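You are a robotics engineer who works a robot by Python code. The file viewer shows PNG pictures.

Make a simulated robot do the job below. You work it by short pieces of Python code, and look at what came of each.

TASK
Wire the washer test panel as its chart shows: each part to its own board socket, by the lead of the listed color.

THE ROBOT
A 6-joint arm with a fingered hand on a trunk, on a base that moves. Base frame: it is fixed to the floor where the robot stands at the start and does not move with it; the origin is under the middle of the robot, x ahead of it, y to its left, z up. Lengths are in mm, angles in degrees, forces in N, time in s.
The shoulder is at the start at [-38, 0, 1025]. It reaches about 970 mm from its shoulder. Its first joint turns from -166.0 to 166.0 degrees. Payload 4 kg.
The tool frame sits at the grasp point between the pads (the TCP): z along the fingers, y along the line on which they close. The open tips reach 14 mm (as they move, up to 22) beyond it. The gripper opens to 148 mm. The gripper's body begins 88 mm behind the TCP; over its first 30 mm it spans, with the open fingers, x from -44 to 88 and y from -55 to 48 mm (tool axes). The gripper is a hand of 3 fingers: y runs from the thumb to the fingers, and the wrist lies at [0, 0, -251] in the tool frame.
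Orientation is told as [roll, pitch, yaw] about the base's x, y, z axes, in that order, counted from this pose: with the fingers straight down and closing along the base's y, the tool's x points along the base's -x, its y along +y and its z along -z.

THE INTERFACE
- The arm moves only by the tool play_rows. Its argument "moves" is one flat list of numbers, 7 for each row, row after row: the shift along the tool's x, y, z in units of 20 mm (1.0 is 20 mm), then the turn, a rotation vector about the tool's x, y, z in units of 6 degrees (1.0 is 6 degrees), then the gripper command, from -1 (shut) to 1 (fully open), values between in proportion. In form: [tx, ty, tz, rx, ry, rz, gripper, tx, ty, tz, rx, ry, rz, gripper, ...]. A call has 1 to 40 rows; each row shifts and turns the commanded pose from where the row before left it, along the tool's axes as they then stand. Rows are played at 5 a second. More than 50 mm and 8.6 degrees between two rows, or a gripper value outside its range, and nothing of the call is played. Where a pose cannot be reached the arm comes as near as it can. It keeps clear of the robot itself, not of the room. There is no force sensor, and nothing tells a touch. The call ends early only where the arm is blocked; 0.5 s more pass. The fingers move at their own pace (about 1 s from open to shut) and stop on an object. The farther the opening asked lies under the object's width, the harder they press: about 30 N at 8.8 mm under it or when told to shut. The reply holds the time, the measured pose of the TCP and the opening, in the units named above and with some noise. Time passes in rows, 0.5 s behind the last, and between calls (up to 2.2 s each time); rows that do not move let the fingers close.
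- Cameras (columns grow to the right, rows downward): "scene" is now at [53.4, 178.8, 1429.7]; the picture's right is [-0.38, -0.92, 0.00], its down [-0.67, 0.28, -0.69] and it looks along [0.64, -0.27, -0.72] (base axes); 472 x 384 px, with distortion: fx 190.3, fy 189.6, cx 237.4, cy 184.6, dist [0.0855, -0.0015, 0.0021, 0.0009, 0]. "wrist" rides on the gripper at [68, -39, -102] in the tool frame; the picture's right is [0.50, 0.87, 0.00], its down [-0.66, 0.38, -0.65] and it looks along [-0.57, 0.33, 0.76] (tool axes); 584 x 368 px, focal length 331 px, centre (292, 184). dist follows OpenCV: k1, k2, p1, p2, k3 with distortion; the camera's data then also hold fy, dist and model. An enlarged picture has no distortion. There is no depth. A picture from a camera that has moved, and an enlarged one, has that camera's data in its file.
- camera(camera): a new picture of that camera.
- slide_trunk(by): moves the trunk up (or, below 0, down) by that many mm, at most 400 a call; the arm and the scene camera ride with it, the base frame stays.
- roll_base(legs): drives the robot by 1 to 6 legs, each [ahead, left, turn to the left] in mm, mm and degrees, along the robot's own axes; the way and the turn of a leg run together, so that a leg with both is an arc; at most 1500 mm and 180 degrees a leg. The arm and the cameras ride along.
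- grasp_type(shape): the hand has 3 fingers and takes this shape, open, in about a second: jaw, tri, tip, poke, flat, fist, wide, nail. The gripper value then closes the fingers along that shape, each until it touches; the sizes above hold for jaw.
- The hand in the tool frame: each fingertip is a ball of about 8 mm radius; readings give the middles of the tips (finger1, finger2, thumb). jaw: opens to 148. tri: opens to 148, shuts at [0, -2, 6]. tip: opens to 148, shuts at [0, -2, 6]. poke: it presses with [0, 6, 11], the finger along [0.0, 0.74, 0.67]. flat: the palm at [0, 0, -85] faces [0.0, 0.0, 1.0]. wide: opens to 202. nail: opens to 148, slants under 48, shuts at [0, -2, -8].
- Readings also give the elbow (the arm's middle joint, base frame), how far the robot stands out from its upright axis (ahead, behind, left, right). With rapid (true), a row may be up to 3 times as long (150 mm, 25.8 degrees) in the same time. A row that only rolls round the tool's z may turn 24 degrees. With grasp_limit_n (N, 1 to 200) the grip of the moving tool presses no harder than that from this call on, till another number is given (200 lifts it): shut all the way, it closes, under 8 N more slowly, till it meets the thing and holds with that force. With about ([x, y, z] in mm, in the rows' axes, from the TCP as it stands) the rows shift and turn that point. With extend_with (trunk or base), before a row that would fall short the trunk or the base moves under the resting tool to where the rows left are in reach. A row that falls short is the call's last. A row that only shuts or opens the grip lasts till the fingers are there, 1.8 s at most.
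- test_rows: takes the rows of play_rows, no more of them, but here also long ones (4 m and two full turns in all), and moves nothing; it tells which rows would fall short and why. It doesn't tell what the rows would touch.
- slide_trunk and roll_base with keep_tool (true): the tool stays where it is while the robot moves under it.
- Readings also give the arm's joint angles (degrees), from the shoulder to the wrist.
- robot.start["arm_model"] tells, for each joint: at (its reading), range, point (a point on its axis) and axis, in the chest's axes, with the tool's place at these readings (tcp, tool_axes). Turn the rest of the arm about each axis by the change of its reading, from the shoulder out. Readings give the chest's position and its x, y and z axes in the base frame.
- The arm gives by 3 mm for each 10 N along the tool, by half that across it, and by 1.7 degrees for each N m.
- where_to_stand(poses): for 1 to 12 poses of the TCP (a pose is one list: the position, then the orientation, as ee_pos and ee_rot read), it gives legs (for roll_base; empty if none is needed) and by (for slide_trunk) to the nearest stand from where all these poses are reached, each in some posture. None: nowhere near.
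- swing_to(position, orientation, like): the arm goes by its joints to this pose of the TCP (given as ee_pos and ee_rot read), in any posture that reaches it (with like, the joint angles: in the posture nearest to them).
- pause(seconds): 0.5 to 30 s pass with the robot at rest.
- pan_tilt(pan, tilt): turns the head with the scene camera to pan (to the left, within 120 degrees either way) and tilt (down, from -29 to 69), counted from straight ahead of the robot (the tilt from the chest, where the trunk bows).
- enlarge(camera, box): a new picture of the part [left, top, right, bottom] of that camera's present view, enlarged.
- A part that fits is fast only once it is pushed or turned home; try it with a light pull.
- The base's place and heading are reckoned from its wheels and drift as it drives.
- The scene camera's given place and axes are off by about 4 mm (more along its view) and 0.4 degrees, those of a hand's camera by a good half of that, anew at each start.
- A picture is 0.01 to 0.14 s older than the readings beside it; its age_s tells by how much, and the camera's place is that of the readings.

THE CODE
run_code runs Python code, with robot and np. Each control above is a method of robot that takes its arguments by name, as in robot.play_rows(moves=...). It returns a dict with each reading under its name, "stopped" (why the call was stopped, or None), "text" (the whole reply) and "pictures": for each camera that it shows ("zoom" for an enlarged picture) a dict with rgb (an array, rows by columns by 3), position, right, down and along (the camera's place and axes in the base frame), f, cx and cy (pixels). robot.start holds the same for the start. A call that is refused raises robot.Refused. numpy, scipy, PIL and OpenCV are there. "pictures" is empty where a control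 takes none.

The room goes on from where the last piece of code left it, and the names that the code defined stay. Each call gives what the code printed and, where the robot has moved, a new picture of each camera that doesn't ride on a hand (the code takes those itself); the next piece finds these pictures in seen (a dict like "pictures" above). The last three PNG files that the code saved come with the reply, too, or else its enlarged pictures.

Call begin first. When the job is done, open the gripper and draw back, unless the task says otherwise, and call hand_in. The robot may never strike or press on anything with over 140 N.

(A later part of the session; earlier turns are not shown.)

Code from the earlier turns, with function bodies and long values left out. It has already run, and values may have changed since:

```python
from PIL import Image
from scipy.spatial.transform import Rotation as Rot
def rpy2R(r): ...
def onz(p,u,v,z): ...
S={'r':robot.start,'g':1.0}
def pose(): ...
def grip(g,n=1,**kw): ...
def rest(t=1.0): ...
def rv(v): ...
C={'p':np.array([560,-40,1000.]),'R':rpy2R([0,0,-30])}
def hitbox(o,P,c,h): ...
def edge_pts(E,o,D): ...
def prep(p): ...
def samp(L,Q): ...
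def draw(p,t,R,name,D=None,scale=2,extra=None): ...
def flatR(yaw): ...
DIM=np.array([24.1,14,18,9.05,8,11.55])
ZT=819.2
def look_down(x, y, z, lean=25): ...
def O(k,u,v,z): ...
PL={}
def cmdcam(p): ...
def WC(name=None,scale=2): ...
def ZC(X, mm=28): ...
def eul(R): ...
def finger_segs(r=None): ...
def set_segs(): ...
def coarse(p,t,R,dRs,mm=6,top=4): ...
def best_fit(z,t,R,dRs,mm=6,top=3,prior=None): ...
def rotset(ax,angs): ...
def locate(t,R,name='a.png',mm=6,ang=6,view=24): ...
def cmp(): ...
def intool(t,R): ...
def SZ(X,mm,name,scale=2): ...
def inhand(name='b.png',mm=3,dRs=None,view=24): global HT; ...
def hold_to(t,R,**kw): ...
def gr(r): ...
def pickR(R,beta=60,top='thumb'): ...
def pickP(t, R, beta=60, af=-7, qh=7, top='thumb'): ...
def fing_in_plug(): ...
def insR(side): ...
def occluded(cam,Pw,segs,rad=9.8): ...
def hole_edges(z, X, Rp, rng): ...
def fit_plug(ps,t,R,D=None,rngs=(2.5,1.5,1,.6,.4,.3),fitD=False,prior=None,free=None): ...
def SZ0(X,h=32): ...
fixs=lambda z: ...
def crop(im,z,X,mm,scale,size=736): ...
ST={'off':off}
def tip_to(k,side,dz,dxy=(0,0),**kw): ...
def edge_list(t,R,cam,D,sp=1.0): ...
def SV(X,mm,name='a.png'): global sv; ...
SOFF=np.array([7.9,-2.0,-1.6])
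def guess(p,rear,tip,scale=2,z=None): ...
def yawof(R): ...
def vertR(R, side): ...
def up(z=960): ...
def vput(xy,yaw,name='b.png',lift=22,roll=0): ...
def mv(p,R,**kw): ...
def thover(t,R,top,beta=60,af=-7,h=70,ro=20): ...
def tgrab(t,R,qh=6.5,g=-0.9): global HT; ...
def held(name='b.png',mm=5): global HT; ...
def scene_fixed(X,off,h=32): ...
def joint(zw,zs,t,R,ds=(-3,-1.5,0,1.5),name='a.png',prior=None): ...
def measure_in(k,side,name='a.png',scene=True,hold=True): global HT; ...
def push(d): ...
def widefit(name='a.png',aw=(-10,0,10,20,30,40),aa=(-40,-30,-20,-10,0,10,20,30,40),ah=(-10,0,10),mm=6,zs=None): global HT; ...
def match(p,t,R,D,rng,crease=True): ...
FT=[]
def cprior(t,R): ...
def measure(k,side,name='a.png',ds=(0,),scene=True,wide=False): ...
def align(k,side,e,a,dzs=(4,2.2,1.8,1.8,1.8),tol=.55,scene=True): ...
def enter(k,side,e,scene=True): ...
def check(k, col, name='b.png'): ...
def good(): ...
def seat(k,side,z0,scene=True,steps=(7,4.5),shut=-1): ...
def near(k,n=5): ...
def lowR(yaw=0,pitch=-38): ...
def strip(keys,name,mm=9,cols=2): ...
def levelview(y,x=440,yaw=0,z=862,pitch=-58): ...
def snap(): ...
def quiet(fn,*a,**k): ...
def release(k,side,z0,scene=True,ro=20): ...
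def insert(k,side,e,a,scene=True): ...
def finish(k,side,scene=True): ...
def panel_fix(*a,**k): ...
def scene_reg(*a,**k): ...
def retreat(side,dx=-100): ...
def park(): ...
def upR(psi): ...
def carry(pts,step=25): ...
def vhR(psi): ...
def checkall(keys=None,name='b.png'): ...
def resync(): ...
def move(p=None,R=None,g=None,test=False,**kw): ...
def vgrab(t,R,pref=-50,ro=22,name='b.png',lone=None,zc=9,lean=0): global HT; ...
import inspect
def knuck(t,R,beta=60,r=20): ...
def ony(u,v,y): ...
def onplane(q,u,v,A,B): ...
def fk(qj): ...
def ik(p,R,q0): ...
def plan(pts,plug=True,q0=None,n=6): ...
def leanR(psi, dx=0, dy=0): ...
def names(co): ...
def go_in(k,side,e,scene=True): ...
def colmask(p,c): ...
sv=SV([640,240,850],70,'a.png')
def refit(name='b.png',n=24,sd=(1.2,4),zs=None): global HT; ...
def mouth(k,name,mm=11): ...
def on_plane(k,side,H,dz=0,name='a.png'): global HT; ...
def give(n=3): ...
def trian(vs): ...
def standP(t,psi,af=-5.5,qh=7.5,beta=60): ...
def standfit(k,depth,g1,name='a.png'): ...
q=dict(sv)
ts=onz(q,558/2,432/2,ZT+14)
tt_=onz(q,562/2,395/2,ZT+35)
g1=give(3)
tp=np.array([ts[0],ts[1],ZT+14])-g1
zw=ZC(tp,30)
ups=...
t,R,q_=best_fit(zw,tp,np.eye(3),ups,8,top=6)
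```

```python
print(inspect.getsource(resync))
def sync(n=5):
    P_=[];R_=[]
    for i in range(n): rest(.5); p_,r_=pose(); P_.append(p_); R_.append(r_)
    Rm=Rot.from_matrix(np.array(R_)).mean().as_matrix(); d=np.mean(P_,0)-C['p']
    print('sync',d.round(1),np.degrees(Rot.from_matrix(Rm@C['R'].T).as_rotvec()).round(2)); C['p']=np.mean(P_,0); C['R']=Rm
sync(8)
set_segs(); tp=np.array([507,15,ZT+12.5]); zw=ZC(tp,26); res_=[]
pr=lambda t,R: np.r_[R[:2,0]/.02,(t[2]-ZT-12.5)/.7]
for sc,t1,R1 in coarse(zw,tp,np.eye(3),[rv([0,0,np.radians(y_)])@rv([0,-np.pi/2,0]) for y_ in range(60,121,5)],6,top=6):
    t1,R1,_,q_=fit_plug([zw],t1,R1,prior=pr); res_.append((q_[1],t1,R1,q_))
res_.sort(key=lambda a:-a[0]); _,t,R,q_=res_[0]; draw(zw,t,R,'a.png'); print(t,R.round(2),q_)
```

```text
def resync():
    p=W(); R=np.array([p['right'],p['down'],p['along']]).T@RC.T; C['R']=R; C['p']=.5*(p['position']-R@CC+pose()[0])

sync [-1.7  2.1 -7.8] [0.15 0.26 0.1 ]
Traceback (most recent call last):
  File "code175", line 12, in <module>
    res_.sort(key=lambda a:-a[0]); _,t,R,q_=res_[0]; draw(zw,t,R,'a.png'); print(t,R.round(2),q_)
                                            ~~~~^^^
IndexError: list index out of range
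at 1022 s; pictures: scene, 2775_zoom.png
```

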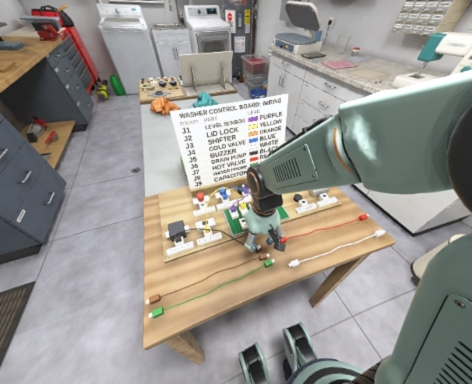

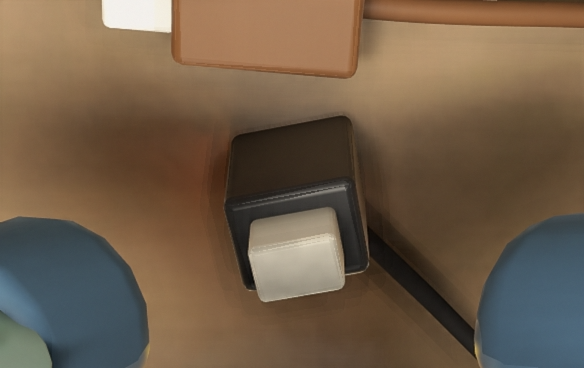

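```python
A_=onz(zw,232,134,ZT+.5); B_=onz(zw,351,115,ZT+.5); print(A_,B_,np.linalg.norm(A_-B_))
A2=onz(zw,225,201,ZT+24.3); B2=onz(zw,357,177,ZT+24.3); print(A2,B2,np.linalg.norm(A2-B2))
hv=(B_-A_)+(B2-A2); hv[2]=0; hv/=np.linalg.norm(hv); nv=np.cross(hv,[0,0,1]); cen=(A_+B_+A2+B2)/4+7*nv; print(cen,hv,nv)
ys=np.degrees(np.arctan2(nv[1],nv[0])); print(ys)
```

```text
[504.55   6.06 819.7 ] [501.75  23.53 819.7 ] 17.701193564629786
[504.2    6.28 843.5 ] [500.92  23.73 843.5 ] 17.752348169446396
[509.75  16.1  831.6 ] [-0.17  0.99  0.  ] [ 0.99  0.17 -0.  ]
9.880187895368776
at 1022 s; pictures: none, as the robot has not moved
```

```python
Rv=rpy2R([0,0,ys-30]); cen[2]=ZT+12.2
Rs=np.array([[0,0,1.],np.cross(hv,[0,0,1.]),hv]).T
mv([cen[0]+1,cen[1],870],Rv,g=gr(21)); mv([cen[0]+1,cen[1],ZT+25.5],Rv,step=8); rest(.5); a1=WC()['rgb']
grip(-1,grasp_limit_n=10); rest(.5); HT=intool(cen,Rs); move(C['p']+[0,0,10],step=5); rest(.5); a2=WC()['rgb']; print(S['r']['fingertips'])
Image.fromarray(np.vstack([a1,a2])).resize((876,1104),Image.BICUBIC).save('b.png')
Rl=rv(np.radians(50)*nv)@Rs; print(Rl[:,0])
plan([([538.5,20.5,ZT+30],Rl),([538.5,20.5,ZT+15.5],Rl)])
```

```text
[[12.8, 6.9, 4.4], [-4.3, 2.2, 3.3], [-0.4, -16.7, 4.7]]
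[ 0.13 -0.75  0.64]
[541.  11. 858.] [  23.   27.  114.   46.   72. -127.] margin 17 err 0.0
[541.  11. 843.] [  23.   29.  114.   47.   70. -128.] margin 33 err 0.0
at 1028 s; pictures: scene, b.png
```

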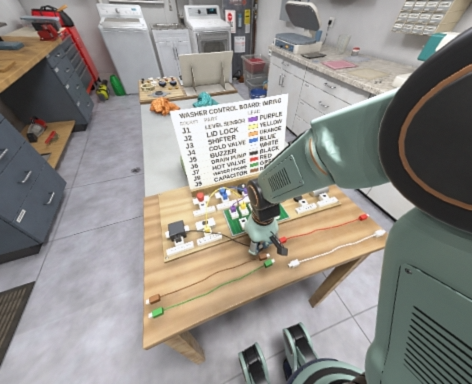

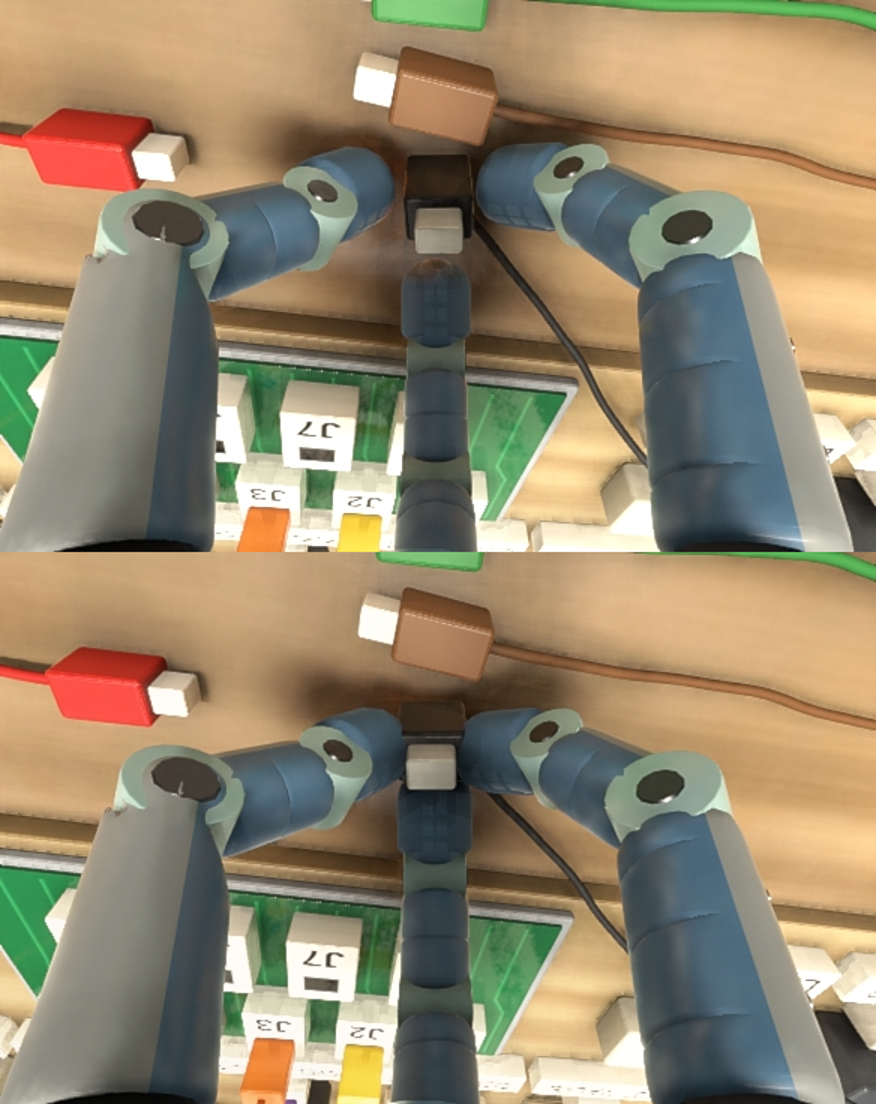

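```python
HT=(np.array([6.1,-4.3,HT[0][2]]),HT[1])
carry([([530,15,ZT+28],Rs),([537,18,ZT+28],Rl)],step=10); carry([([537,18,ZT+16],Rl)],step=4); rest(.5)
a1=WC()['rgb']; grip(gr(19),grasp_limit_n=200); rest(.5); a2=WC()['rgb']; print(S['r']['fingertips'])
Image.fromarray(np.vstack([a1,a2])).resize((876,1104),Image.BICUBIC).save('b.png')
```

```text
[[14.1, 10.0, 6.9], [-8.2, 5.1, 5.7], [-0.2, -21.1, 4.3]]
at 1034 s; pictures: scene, b.png
```

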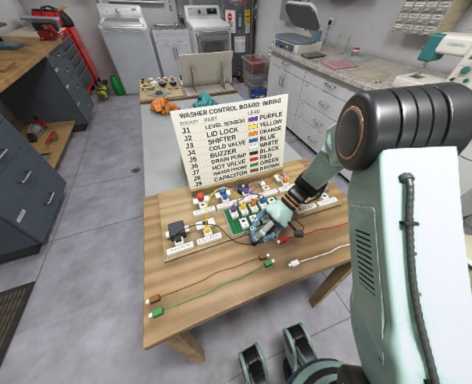

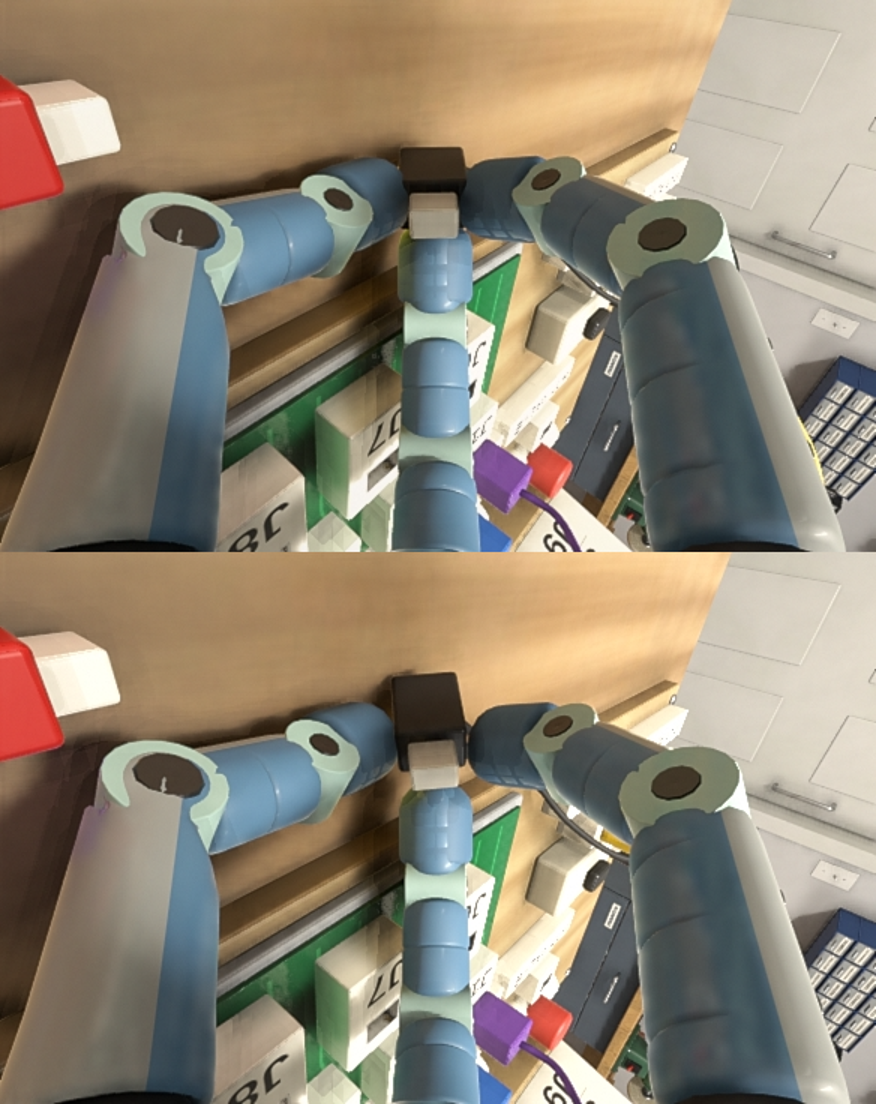

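```python
move(C['p']+[2,-14,5],step=3); rest(.5); a1=WC()['rgb']; move(C['p']-40*C['R'][:,2]+[0,0,10],step=8); rest(.5); a2=WC()['rgb']
Image.fromarray(np.vstack([a1,a2])).resize((876,1104),Image.BICUBIC).save('b.png')
up(950); park(); SV([520,30,835],110,'a.png');
```

```text
at 1041 s; pictures: scene, b.png, a.png
```

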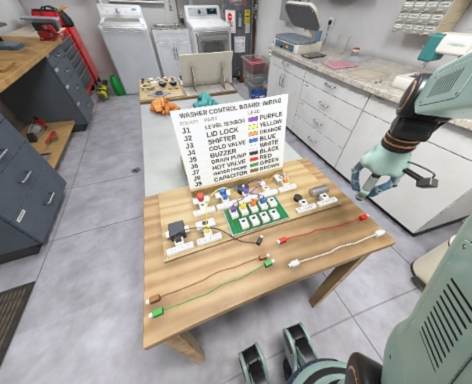

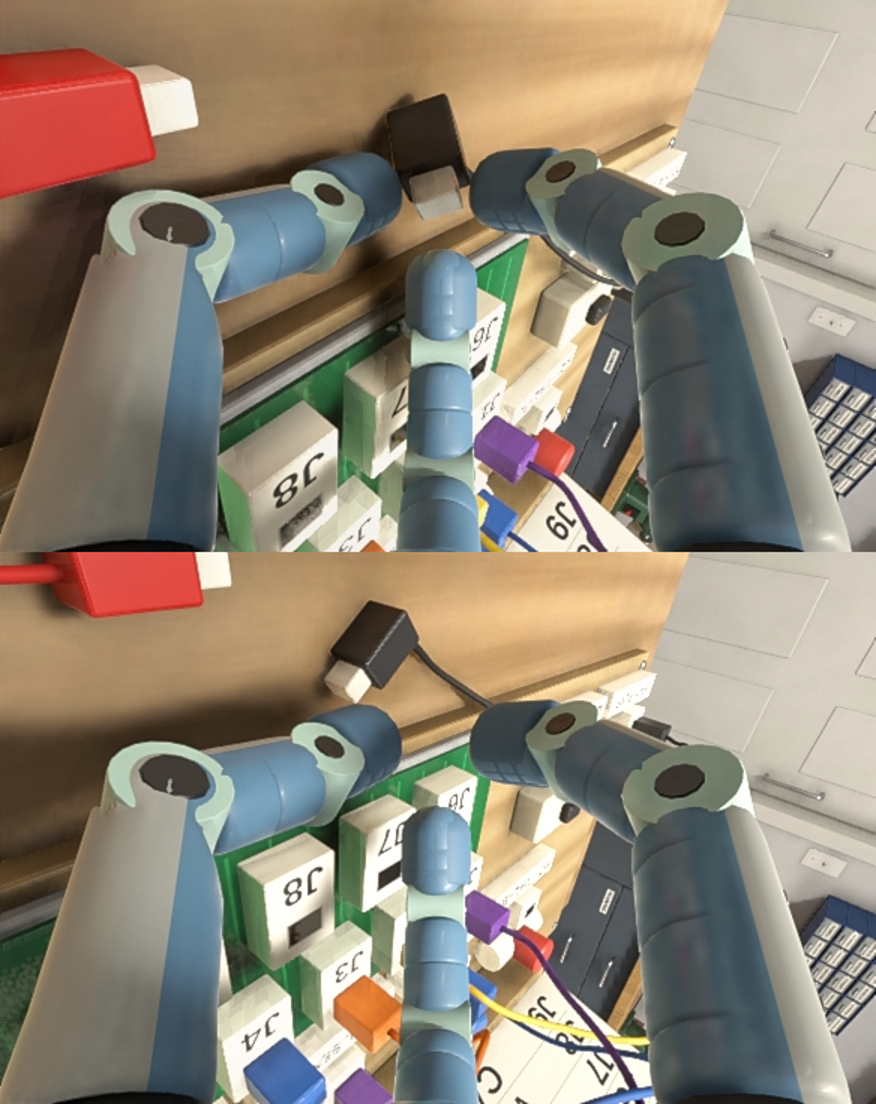

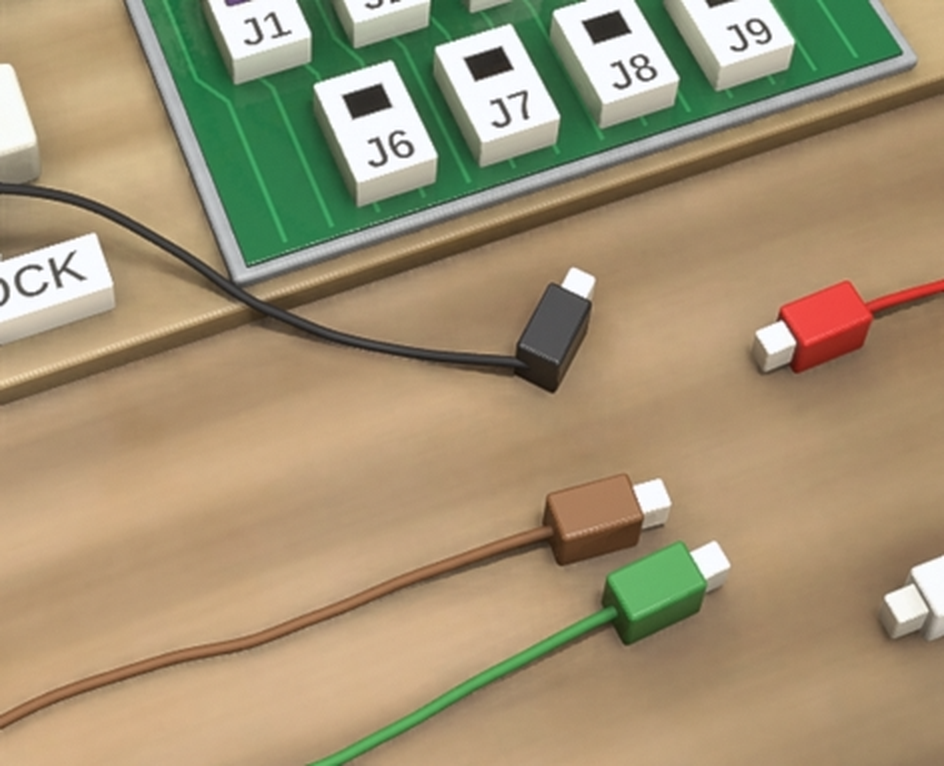

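```python
def vgrab2(t,R,pref=-50,ro=21,name='b.png',zc=7.5,lean=0,ac=9,N=8):
    global HT
    L=rv([0,np.radians(lean),0]); y=yawof(R); th=min([y-30+120*k for k in range(-4,5)],key=lambda v:abs(v-pref)); Rt=L@rpy2R([0,0,th])
    c=t+ac*R[:,0]; mv([c[0],c[1],max(C['p'][2],900)],Rt,g=gr(ro+4)); mv([c[0],c[1],t[2]+45],Rt,step=25); rest(.5)
    t,R=locate(t,R,name,mm=8,ang=12); th+=(yawof(R)-y+180)%360-180; Rt=L@rpy2R([0,0,th]); R=flatR(yawof(R))
    P=t+ac*R[:,0]+[0,0,zc]-5.5*Rt[:,2]; P[2]=np.clip(P[2],ZT+9+zc+4,ZT+9+zc+8)
    mv([P[0],P[1],C['p'][2]-10],Rt,g=gr(ro)); mv(P,Rt,step=10); rest(.5)
    t,R=locate(t,R,name,mm=3,ang=3); HT=intool(t,R)
    grip(-1,grasp_limit_n=N); rest(.5)
    t,R=inhand(name,dRs=rotset([0,0,1],[-15,-10,-5,0,5,10,15]),mm=4); print(eul(R)); return t,R
t,R=guess(sv,(535,362),(583,272)); mv([520,-40,960],[0,0,-60])
t,R=vgrab2(t,R,pref=-60); WC('c.png');
```

```text
[539.59  -2.89 828.2 ] -49.7 33.4
plug [534.38  -0.23 828.04] [ -1.41  -0.61 -49.64] (0.73, 68, [68])
plug [534.6   -0.42 827.07] [ -3.73  -0.84 -49.27] (0.79, 82, [82])
in hand [ 8.71 -3.75 12.31] a [-0.84  0.49  0.22] h [-0.19  0.11 -0.98] (0.56, 34, [34]) [[11.8, 9.0, 4.6], [-11.1, 7.1, 3.3], [0.5, -13.4, 5.9]]
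[ -0.32  12.59 -49.48]
at 1049 s; pictures: scene, b.png, c.png
```

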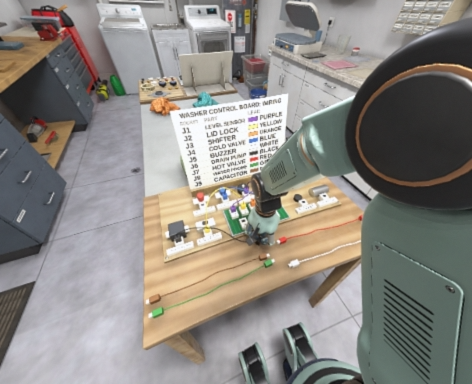

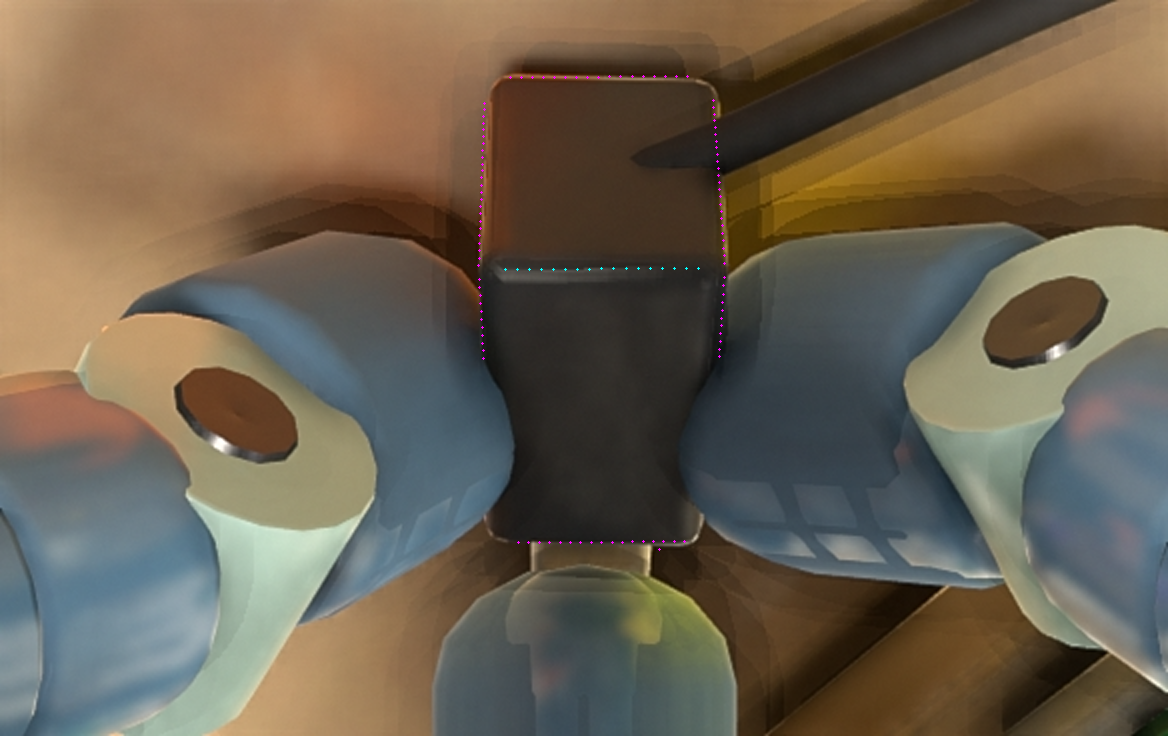

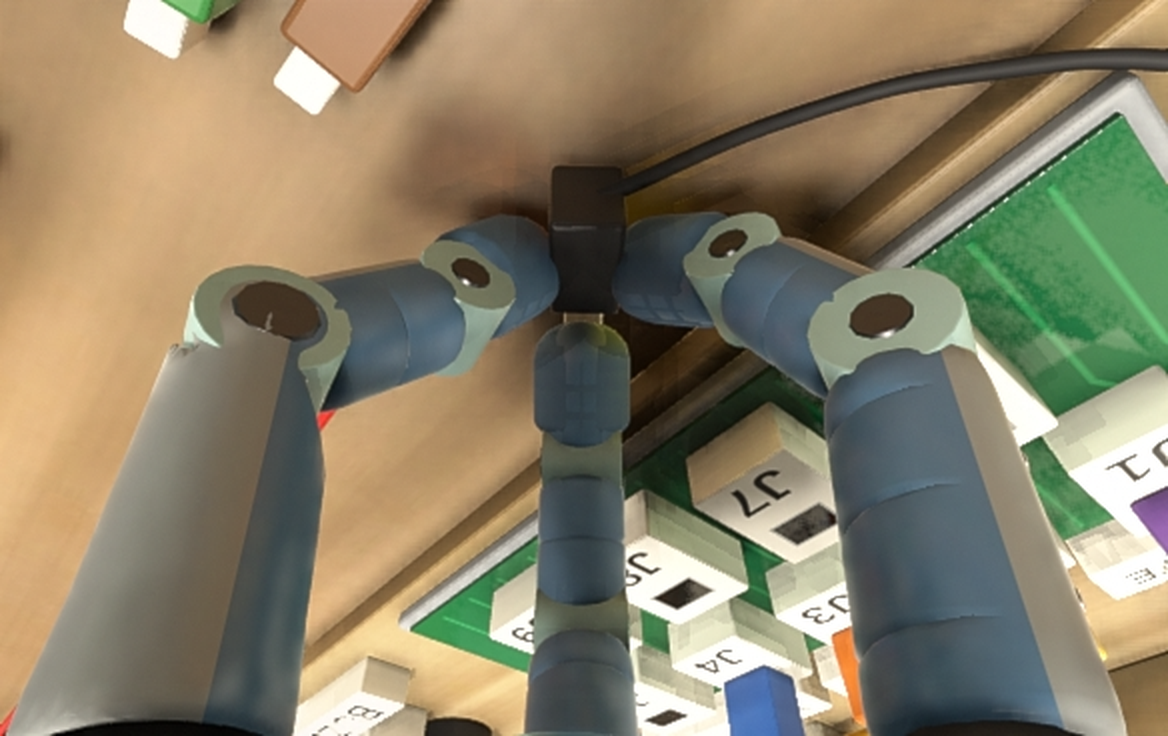

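```python
def vturn(xy,yaw,lift=3,name='b.png',ro=22):
    t=C['p']+C['R']@HT[0]; R=C['R']@HT[1]; z=t[2]; Rn=rv([0,0,np.radians((yaw-yawof(R)+180)%360-180)])@R
    move(C['p']+[0,0,lift],step=10); hold_to([xy[0],xy[1],z+lift],Rn,step=12); hold_to([xy[0],xy[1],z],Rn,step=4); rest(.5)
    for r_ in (15,18,ro): grip(gr(r_),grasp_limit_n=200)
    move(C['p']+[0,0,45],step=10); rest(.5)
    return locate(np.array([xy[0],xy[1],ZT+9]),flatR(yaw),name,mm=9,ang=21)
t,R=vturn([541,6],-84)
```

```text
plug [533.38  -0.22 826.55] [ -0.45  -0.35 -59.96] (0.62, 67, [67])
at 1057 s; pictures: scene, b.png
```

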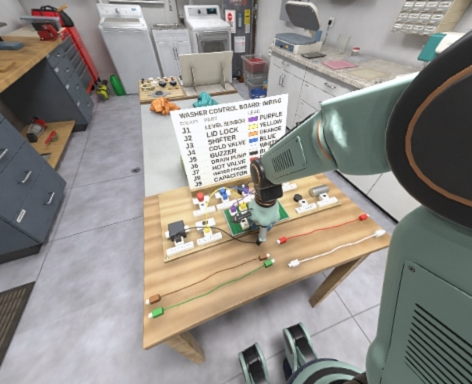

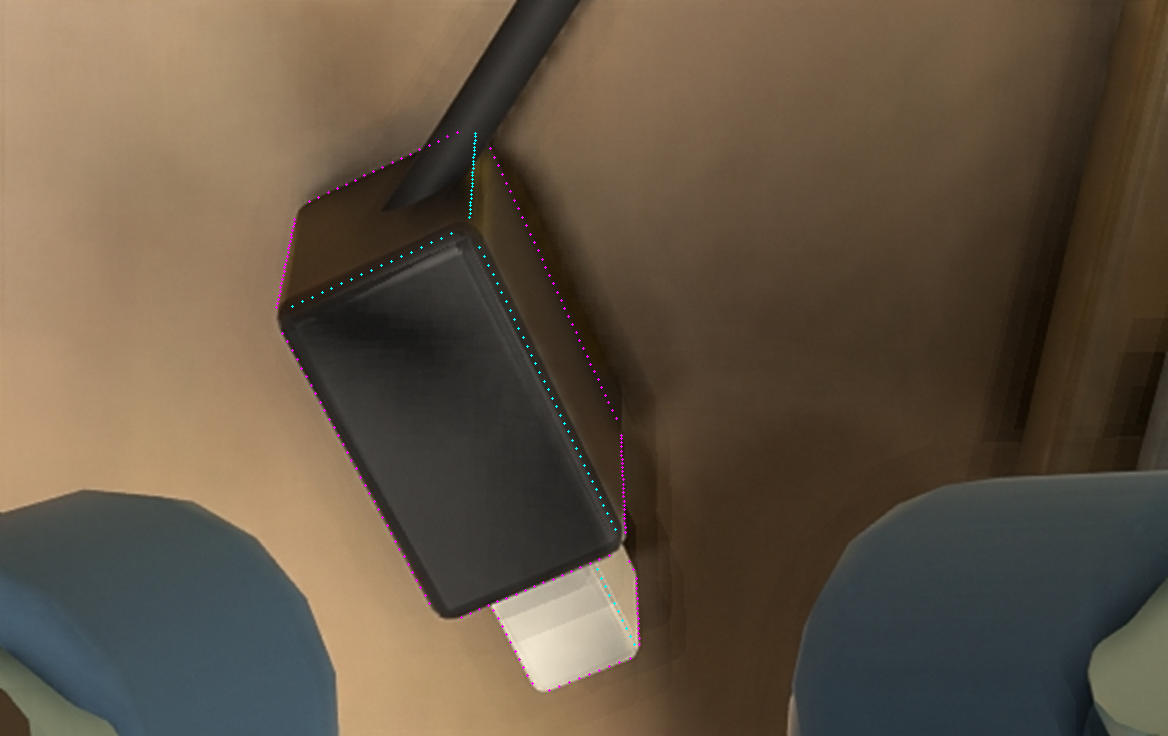

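```python
t,R=vgrab2(t,R,pref=-70)
tK,RK=vturn([531,-9],-84,name='a.png')
ST['col']='brown'; t,R=vgrab(*PL['brownI'],pref=-50,lone=1,ro=21); WC('c.png');
```

```text
plug [533.    -0.64 826.34] [ -2.43  -0.93 -59.97] (0.75, 80, [80])
plug [534.01   0.25 826.77] [ -3.08  -1.18 -59.77] (0.79, 81, [81])
in hand [13.26 -7.82 10.98] a [-0.9   0.42 -0.1 ] h [ 0.09 -0.03 -1.  ] (0.75, 46, [46]) [[9.0, 5.3, 5.0], [-6.8, 4.7, 3.0], [0.1, -13.5, 4.9]]
[ -0.52  -5.62 -65.01]
plug [529.7    0.18 827.94] [ -1.39  -0.24 -80.12] (0.97, 69, [69])
plug [482.29  12.39 826.97] [ -0.33   0.2  -94.91] (1.0, 87, [87])
plug [486.22   9.07 828.05] [ -0.79  -0.37 -89.16] (0.92, 91, [91])
in hand [-7.   -1.68  8.85] a [-0.78 -0.62  0.03] h [-0.06  0.03 -1.  ] (0.96, 46, [46]) [[12.1, 5.8, 5.3], [-11.8, 7.8, 6.0], [0.0, -13.8, 6.1]]
[ -3.19   1.63 -73.31]
at 1079 s; pictures: scene, a.png, b.png, c.png
```

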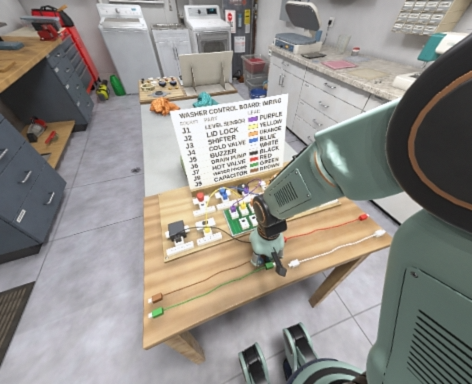

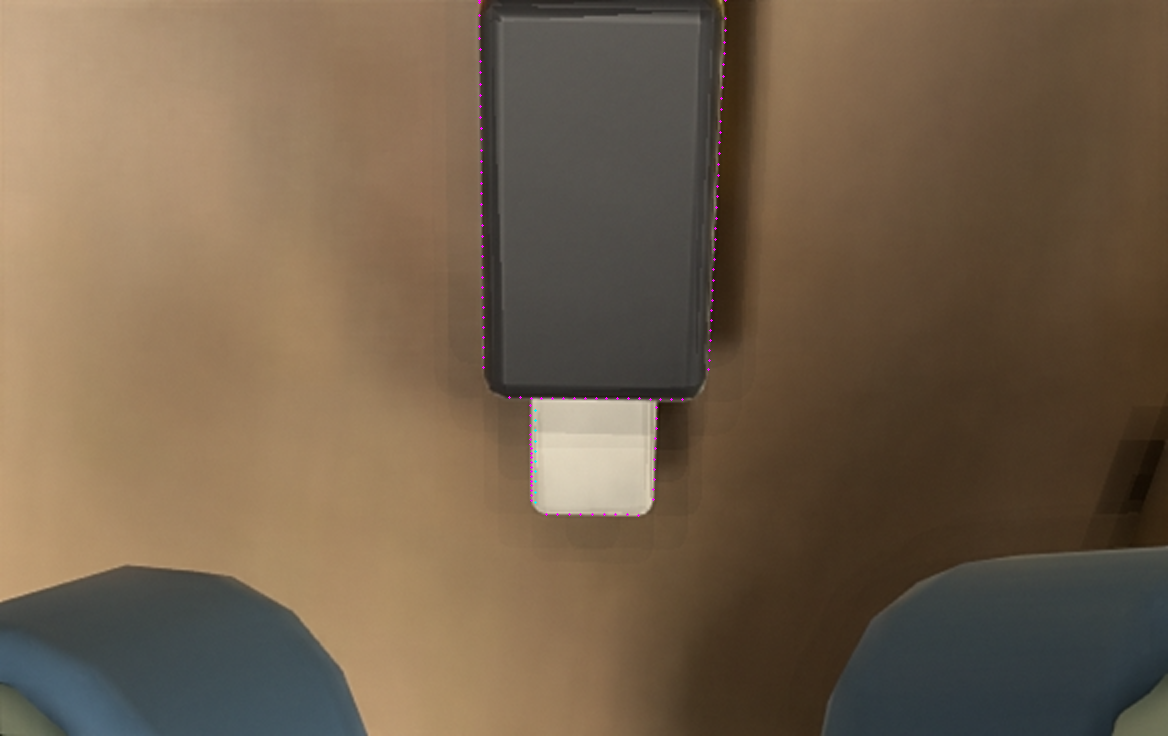

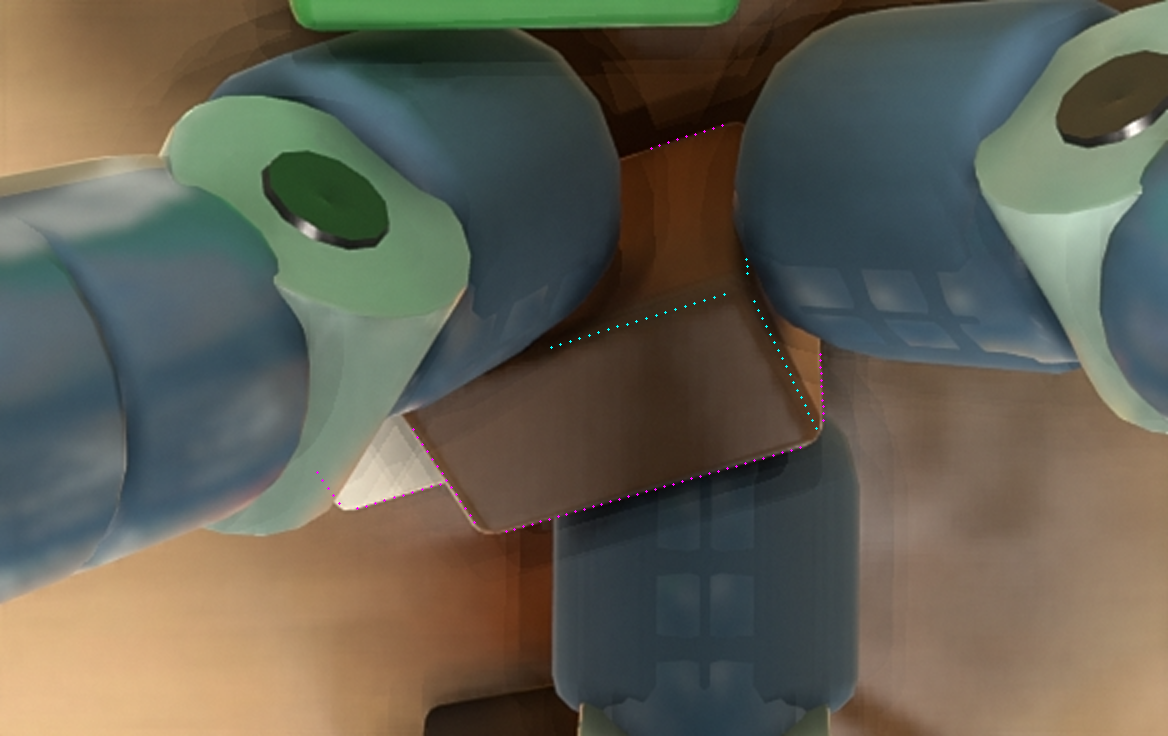

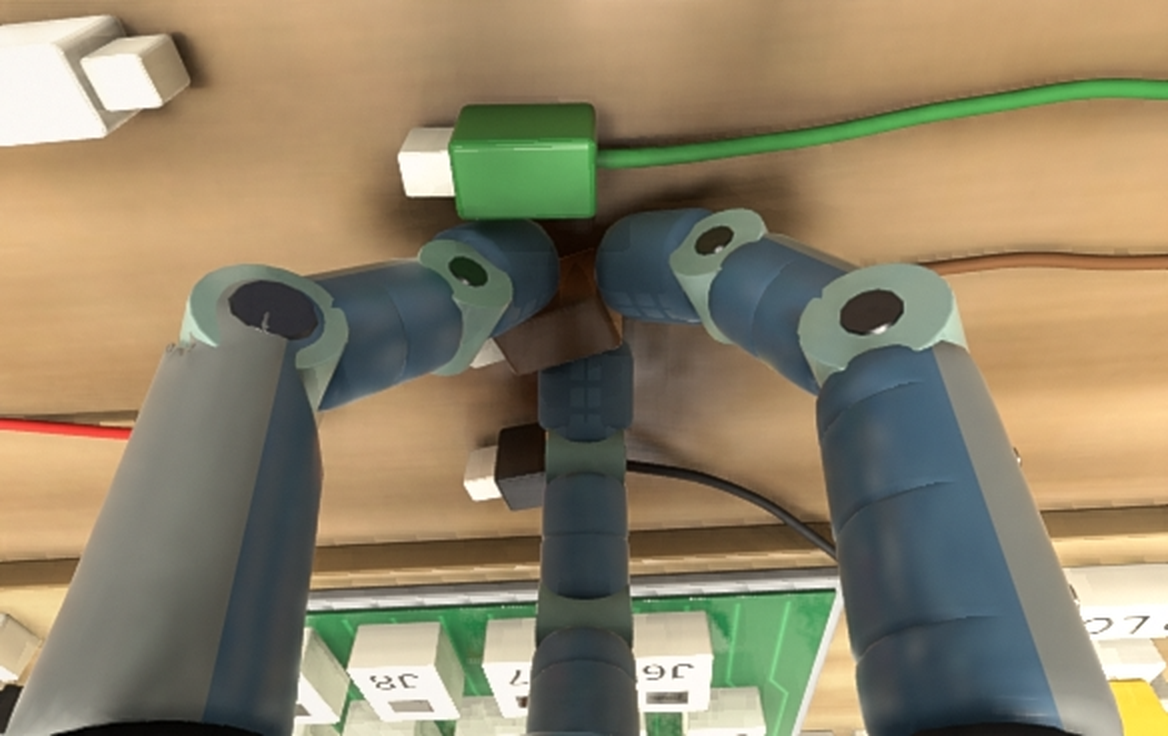

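```python
t,R=vput([484,-37],-88,lift=22); PL['brownI']=(t,R)
ST['col']='black'; FT.clear(); knuck(tK,RK,58)
up(950); mv([520,40,960],[0,0,0])
t,R=thover(tK,RK,'thumb',beta=58); WC('c.png');
```

```text
plug [484.23 -39.04 826.86] [  -0.51   -0.1  -100.82] (0.94, 72, [72])
[[511.0, 5.0, 825.0], [498.0, 22.0, 830.0], [475.0, 48.0, 836.0], [479.0, 89.0, 868.0]]
[[545.0, 11.0, 825.0], [552.0, 31.0, 830.0], [565.0, 64.0, 836.0], [547.0, 100.0, 868.0]]
plug [531.8    1.09 825.06] [ -0.47  -1.33 -80.53] (0.69, 36, [36])
at 1093 s; pictures: scene, b.png, a.png, c.png
```

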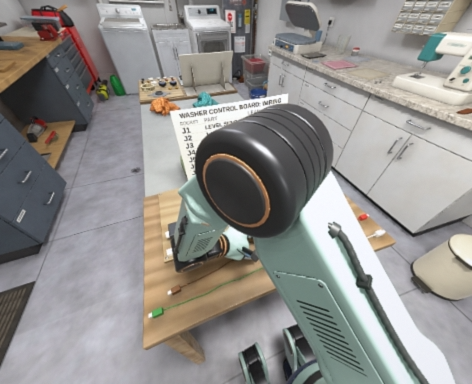

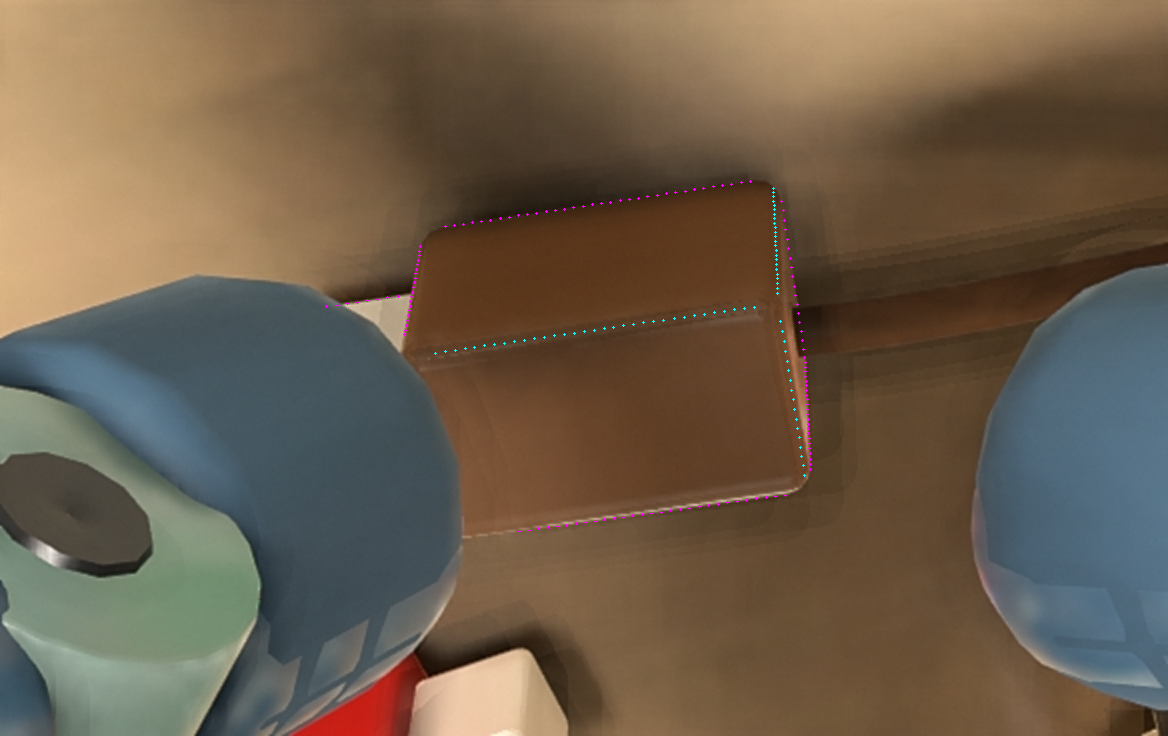

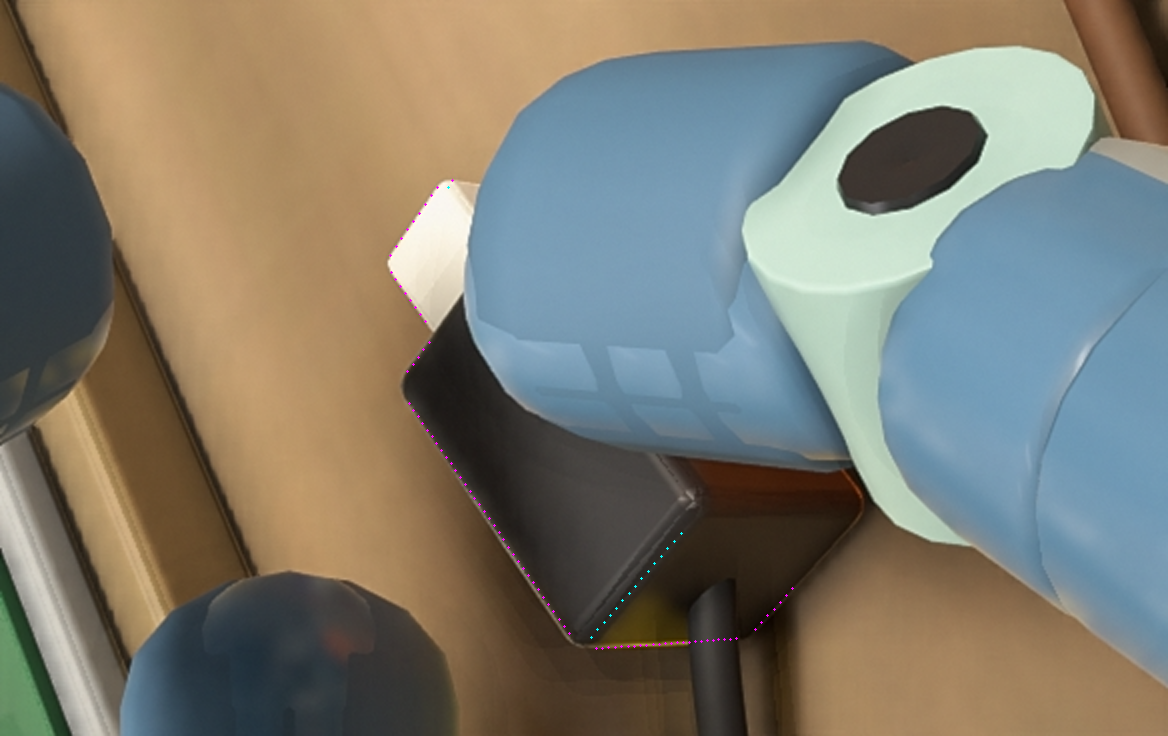

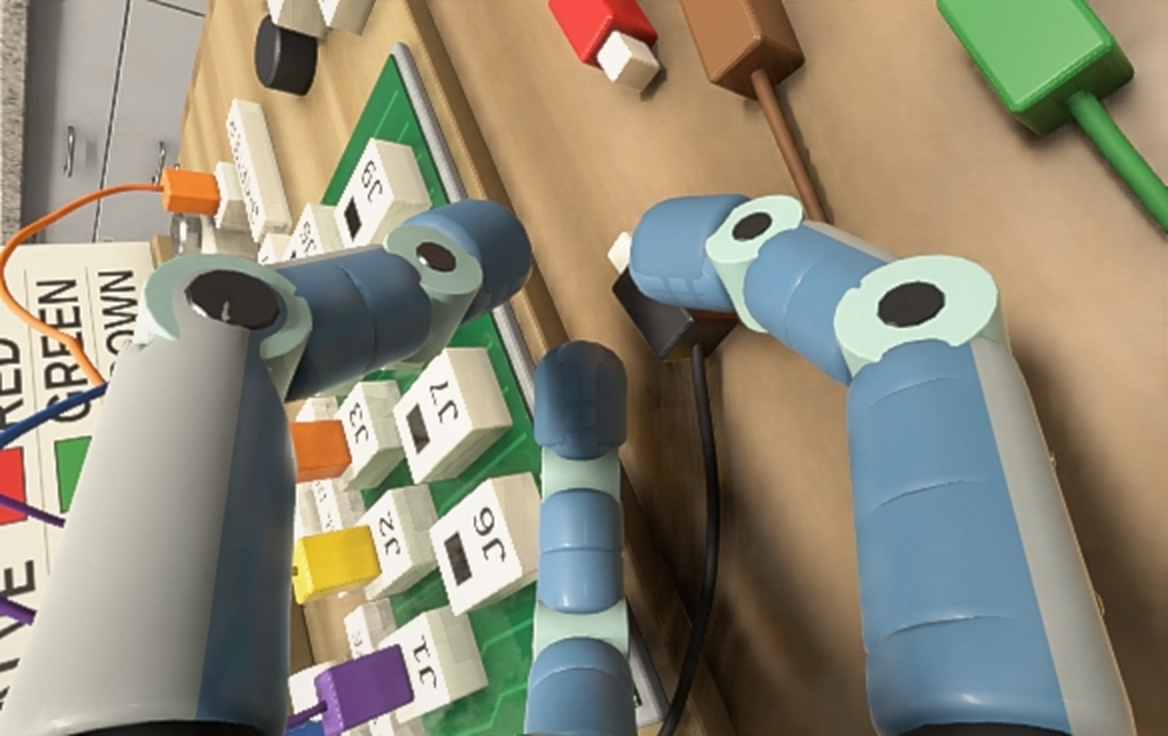

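```python
DIM0=np.array(DIM,float).copy(); DIM=DIM0*.97
t,R=locate(t,R,'a.png',mm=3,ang=3)
r=tgrab(t,R,g=-0.91,qh=6); print(r is not None and good())
```

```text
plug [529.16   2.93 829.11] [ -0.57  -0.09 -79.71] (0.76, 38, [38])
plug [528.67   3.04 829.55] [ -0.32  -0.71 -80.6 ] (0.76, 61, [61])
plug [529.73   2.65 828.37] [  0.37  -1.01 -80.76] (0.75, 54, [54])
open [[-8.3, -18.2, -0.8], [-8.5, 15.9, -1.7], [7.3, -0.5, 23.4]]
held [-0.56  2.38 13.42] lean 27.4 [[-7.6, -12.2, 2.3], [-6.6, 11.9, 1.1], [-3.6, -1.1, 14.2]] 9.1
True
at 1098 s; pictures: scene, a.png, b.png
```

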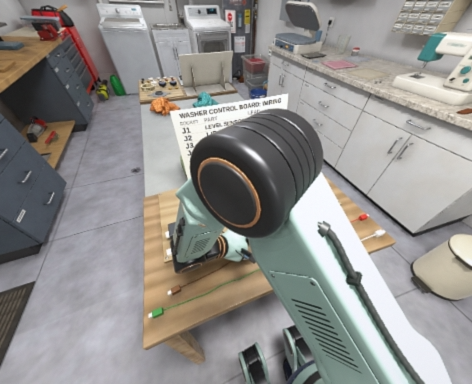

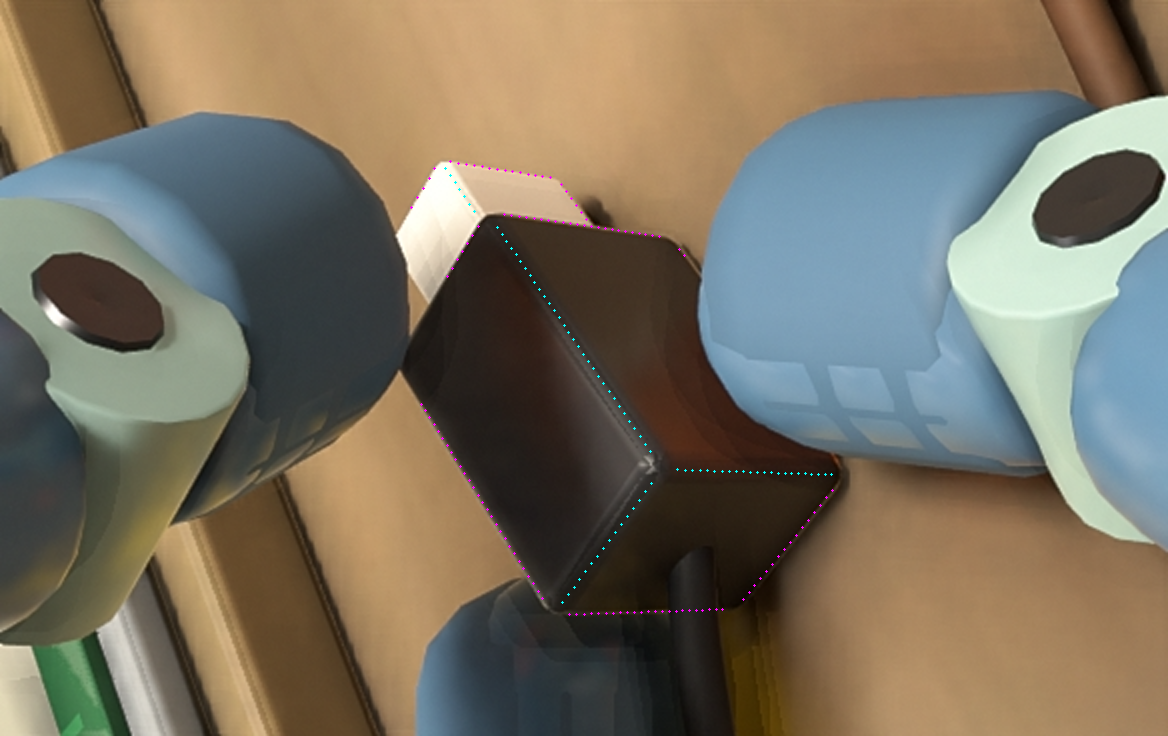

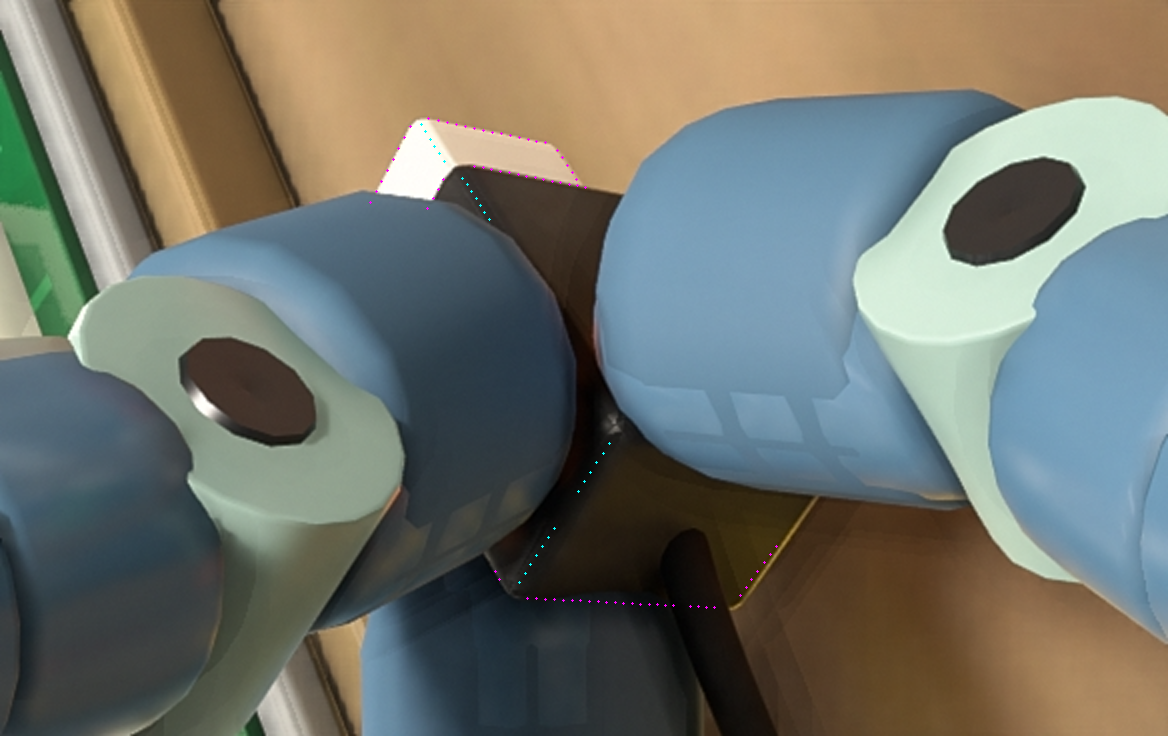

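```python
Rk=C['R']@HT[1]; ST['off']=np.zeros(3); FT.clear(); ST['pw']=2.5; ST['rngs']=(4,3,1.5,.8,.4); ST['dark']=.6
carry([([533,12,885],Rk),([540,22,905],vhR(270)),([565,27,900],270),([600,27,895],270)],step=20)
tip_to('J6',-1,9,step=10); rest(.5)
e,a=quiet(measure,'J6',-1,wide=True); WC('b.png');
```

```text
off [-2.5  0.9 -0.1] {'J6': 47, 'J7': 56, 'J8': 56, 'hot': 47} TIP [ 1.61 -0.1   9.62] TILT [ 0.78  0.63 -0.  ] fingers [[-6.9, -11.6, 2.7], [-8.2, 11.6, 2.1], [-3.9, -0.6, 13.4]] w 9.7
   q (0.42, 42, [31, 11])
at 1105 s; pictures: scene, a.png, b.png
```

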